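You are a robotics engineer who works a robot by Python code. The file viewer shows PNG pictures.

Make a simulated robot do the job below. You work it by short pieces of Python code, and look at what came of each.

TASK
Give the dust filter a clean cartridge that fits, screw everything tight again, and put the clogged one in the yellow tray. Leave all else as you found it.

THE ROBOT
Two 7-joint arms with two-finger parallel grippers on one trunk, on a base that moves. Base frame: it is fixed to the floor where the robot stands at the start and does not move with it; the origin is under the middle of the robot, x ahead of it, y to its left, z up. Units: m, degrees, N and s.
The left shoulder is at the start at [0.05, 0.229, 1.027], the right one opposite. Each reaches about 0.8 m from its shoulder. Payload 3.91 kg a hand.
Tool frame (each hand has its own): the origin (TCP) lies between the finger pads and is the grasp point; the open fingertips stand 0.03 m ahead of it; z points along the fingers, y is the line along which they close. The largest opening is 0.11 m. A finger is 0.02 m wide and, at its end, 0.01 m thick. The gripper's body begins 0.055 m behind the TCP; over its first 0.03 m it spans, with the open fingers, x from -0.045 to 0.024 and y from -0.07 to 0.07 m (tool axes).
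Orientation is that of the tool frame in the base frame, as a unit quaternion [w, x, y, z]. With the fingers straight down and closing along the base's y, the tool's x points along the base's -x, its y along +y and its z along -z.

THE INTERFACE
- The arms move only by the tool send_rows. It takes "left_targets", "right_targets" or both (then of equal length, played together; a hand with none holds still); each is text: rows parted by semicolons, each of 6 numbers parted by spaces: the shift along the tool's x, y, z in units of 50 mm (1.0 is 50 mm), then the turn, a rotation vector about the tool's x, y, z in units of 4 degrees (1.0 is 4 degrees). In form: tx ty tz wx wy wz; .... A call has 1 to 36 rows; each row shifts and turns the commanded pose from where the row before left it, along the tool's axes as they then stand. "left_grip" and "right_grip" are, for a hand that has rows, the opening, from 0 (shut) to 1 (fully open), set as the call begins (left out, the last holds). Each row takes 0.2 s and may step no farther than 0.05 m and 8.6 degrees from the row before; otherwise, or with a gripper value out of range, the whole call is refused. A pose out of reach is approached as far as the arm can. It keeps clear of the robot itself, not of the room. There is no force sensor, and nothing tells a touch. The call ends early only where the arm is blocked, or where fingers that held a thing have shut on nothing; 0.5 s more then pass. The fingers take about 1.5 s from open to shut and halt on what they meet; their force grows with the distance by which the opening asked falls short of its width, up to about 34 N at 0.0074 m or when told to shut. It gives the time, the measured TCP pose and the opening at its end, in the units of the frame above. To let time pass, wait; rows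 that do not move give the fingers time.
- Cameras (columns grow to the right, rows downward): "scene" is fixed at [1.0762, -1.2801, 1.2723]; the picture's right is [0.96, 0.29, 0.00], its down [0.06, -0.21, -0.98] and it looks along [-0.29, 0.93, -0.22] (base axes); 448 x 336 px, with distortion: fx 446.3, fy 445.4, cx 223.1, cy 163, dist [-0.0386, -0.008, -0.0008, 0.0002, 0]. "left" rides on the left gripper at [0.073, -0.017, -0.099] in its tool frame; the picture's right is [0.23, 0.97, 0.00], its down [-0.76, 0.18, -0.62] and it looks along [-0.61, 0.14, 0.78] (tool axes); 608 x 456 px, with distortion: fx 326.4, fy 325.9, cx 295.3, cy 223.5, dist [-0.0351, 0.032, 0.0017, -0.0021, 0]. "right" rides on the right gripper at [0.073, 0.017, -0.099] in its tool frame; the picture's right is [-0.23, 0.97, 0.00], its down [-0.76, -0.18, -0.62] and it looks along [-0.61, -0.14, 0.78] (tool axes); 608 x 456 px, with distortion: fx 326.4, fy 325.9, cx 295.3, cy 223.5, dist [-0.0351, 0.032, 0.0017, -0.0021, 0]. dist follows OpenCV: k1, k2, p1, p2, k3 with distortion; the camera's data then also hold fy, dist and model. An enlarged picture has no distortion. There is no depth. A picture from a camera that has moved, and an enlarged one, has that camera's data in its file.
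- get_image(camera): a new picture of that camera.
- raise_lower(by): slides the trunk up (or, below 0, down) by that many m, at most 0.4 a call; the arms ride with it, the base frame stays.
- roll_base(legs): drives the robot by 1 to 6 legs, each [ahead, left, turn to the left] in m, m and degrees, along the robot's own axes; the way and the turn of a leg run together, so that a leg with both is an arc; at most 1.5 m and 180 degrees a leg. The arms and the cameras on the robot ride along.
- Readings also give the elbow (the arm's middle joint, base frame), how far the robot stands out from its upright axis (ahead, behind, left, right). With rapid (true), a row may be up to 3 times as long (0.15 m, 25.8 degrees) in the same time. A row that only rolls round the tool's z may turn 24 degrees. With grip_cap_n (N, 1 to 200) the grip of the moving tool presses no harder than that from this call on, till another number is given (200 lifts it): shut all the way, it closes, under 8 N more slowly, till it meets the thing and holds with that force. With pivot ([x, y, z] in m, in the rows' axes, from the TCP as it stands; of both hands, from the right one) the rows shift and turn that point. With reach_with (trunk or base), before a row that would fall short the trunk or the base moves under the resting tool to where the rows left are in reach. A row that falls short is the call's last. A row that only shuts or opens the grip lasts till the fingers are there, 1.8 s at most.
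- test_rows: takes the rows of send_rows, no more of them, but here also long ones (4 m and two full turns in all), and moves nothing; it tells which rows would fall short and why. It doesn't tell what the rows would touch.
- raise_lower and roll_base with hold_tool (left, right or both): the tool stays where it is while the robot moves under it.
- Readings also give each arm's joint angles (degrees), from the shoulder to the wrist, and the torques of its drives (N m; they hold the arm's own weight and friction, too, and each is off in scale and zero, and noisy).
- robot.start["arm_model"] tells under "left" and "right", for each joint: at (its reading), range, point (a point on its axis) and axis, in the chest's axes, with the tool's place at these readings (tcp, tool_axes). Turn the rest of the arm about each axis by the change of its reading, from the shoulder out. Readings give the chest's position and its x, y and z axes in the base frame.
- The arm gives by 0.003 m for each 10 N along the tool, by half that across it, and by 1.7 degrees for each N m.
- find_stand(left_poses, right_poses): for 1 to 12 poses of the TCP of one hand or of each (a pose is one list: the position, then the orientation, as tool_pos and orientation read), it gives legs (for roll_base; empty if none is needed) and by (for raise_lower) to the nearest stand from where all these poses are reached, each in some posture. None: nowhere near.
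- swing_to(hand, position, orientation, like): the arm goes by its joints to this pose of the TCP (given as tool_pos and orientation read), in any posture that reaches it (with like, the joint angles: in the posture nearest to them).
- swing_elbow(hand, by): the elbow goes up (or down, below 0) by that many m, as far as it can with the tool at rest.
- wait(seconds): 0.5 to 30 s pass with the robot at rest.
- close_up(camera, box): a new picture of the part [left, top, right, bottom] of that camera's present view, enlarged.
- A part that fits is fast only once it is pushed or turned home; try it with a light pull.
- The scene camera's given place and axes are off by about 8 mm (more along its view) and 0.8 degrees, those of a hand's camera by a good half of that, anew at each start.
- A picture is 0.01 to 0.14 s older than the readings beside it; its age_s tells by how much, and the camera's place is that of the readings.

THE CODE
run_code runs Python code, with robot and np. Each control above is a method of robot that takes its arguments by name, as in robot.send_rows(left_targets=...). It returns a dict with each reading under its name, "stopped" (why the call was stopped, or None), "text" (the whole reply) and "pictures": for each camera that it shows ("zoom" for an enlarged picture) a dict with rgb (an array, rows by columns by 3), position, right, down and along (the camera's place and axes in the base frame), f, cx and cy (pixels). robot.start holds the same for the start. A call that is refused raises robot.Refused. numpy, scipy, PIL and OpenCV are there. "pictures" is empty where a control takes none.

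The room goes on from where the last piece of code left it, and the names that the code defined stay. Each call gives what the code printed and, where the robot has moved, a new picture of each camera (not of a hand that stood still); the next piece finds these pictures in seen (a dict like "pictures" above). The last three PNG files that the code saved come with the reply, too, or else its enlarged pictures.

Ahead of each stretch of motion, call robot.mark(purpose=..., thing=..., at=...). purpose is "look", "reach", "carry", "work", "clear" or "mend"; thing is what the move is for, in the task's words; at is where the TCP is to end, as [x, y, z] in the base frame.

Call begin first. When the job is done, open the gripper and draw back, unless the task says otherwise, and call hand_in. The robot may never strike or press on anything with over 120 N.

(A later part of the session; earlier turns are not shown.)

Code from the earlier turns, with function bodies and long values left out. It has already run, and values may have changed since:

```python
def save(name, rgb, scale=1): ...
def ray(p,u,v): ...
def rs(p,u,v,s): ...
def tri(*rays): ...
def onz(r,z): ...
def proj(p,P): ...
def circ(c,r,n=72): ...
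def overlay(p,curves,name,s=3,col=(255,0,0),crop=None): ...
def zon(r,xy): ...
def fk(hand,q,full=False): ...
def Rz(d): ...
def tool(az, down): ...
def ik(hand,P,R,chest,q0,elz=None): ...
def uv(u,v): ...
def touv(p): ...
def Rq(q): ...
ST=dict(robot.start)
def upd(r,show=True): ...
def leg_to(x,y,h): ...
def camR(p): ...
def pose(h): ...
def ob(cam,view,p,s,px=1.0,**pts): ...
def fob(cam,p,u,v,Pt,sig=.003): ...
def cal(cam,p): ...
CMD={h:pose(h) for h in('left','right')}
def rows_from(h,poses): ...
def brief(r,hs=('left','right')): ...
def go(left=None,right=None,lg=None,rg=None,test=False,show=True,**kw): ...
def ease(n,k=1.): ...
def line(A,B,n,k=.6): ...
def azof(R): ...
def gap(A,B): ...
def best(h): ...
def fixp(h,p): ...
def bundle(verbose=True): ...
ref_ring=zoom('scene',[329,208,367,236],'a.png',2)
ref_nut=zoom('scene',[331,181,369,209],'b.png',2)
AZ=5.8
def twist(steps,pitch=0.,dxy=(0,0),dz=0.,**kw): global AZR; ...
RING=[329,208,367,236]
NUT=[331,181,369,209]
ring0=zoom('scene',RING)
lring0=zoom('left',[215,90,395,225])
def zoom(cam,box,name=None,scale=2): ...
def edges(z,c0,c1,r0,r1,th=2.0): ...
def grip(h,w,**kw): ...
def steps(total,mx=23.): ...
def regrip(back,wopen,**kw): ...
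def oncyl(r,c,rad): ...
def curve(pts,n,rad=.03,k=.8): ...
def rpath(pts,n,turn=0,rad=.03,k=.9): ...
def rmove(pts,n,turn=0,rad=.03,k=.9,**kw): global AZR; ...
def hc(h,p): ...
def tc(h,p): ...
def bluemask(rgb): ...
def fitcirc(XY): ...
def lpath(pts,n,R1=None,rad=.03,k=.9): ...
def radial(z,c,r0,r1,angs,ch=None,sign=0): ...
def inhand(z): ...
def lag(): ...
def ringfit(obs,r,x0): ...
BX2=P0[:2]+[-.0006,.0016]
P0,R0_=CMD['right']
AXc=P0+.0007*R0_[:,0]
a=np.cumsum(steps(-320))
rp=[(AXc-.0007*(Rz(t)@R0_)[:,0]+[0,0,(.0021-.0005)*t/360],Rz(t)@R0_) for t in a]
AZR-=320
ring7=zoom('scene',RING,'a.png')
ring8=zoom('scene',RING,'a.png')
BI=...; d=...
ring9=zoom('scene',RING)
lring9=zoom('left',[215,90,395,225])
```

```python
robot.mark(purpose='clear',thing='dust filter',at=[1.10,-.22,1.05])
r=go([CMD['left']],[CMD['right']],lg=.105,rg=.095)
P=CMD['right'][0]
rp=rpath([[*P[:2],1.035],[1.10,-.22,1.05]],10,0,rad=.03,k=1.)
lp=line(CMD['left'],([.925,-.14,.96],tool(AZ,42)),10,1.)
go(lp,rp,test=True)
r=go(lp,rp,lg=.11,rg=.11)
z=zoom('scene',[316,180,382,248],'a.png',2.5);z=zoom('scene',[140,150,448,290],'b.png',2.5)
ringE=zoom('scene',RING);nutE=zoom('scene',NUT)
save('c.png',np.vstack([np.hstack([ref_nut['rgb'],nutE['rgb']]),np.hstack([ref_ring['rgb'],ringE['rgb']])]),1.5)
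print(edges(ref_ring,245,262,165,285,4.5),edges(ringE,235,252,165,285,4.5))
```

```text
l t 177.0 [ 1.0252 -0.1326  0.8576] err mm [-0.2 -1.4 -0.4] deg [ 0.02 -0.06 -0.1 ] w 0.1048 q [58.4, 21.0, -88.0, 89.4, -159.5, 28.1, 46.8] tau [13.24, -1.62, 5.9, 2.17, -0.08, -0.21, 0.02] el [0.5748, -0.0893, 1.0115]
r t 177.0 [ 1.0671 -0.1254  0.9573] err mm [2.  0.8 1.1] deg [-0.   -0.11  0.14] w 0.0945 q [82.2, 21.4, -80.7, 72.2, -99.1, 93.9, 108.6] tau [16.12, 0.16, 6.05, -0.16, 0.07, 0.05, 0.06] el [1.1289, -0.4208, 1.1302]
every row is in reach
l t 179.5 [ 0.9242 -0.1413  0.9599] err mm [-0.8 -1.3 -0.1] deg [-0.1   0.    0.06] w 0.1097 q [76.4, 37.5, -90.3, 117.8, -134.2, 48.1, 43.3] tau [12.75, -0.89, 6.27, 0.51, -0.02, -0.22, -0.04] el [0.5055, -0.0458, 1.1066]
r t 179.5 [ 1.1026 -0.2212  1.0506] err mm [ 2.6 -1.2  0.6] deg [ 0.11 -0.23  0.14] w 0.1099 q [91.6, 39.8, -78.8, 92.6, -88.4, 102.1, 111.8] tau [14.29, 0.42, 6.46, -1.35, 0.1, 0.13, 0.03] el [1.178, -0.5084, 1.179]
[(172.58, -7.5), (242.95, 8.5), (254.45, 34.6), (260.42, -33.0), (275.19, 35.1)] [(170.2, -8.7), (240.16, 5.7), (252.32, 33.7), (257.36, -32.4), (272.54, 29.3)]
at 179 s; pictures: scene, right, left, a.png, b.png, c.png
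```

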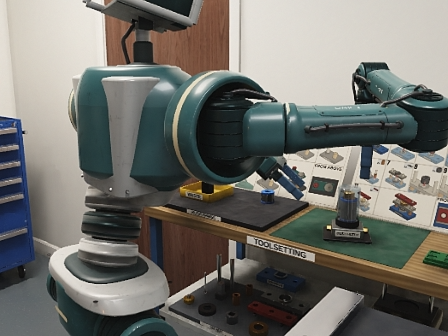

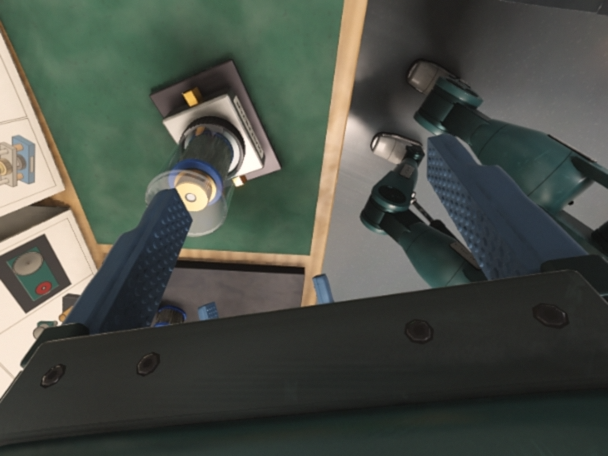

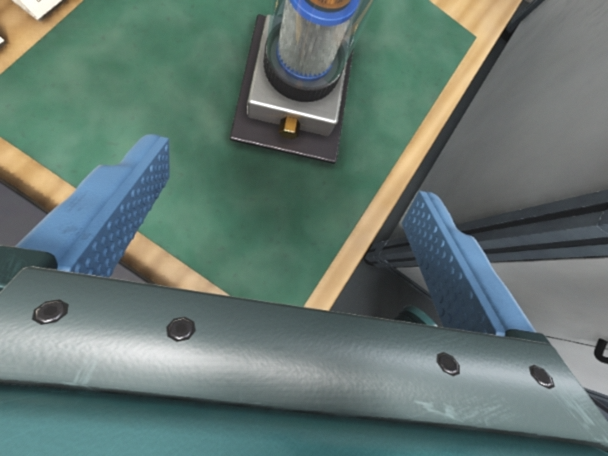

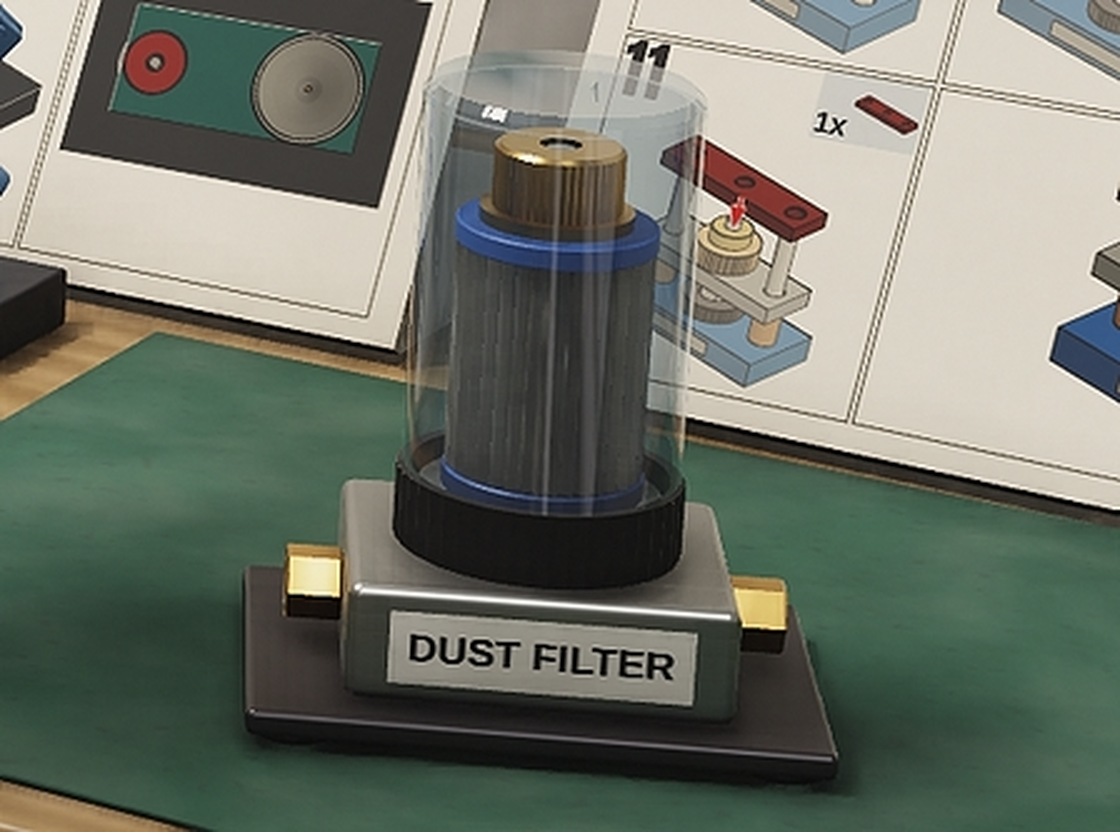

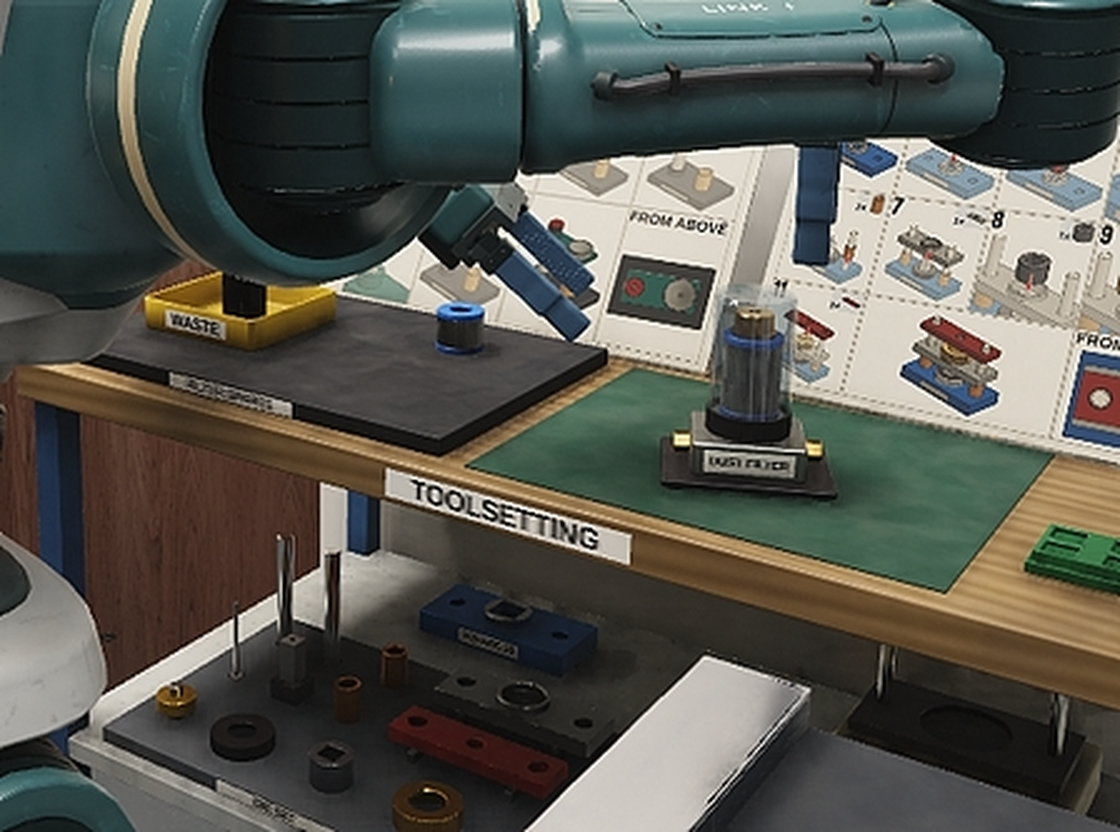

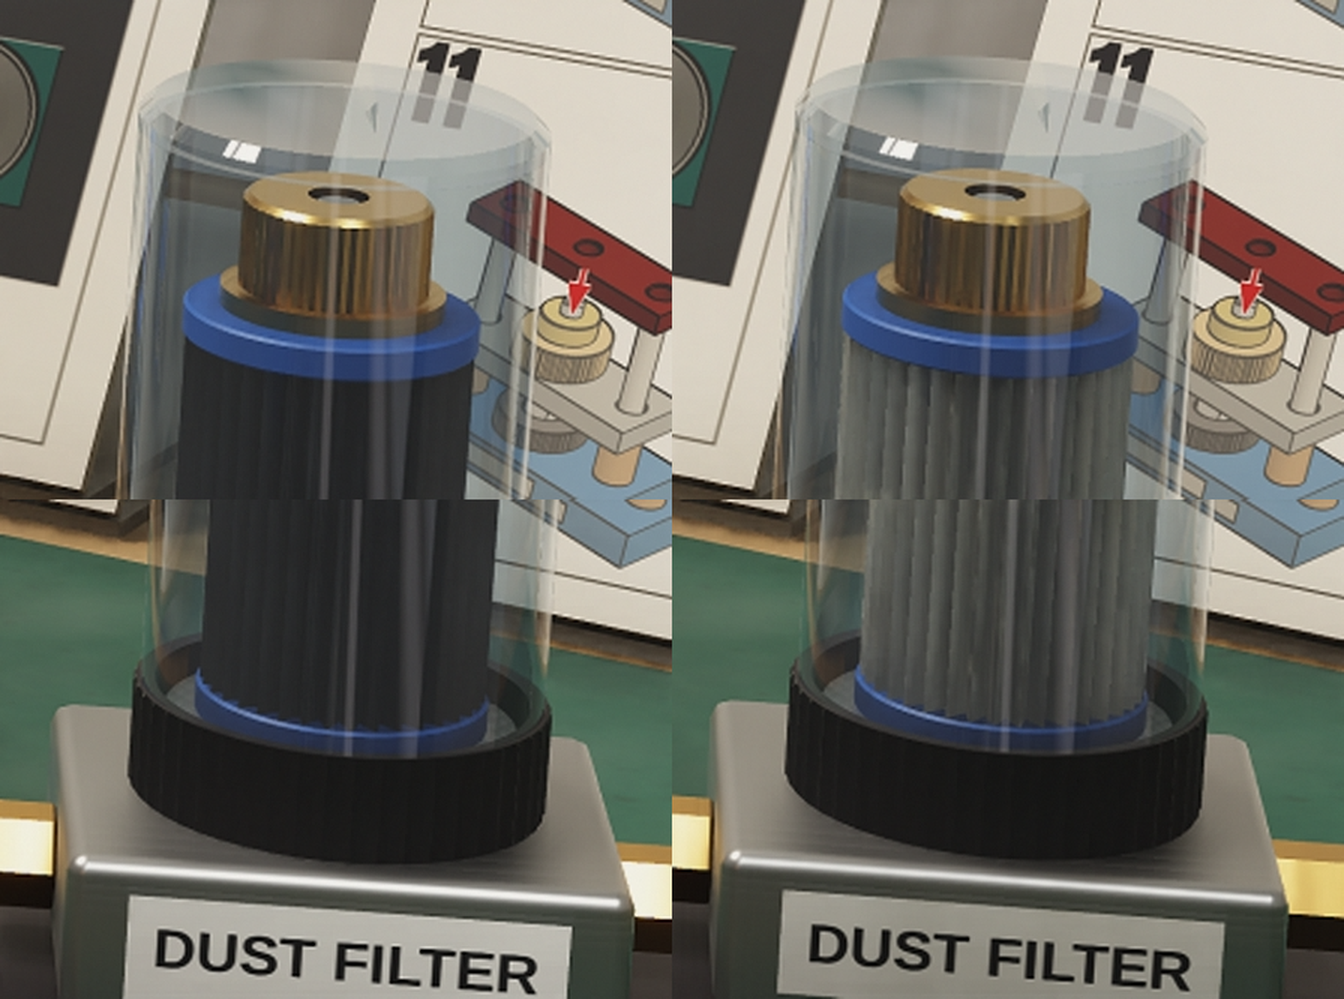

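Request:
hand_in()

```text
Handed in.
```

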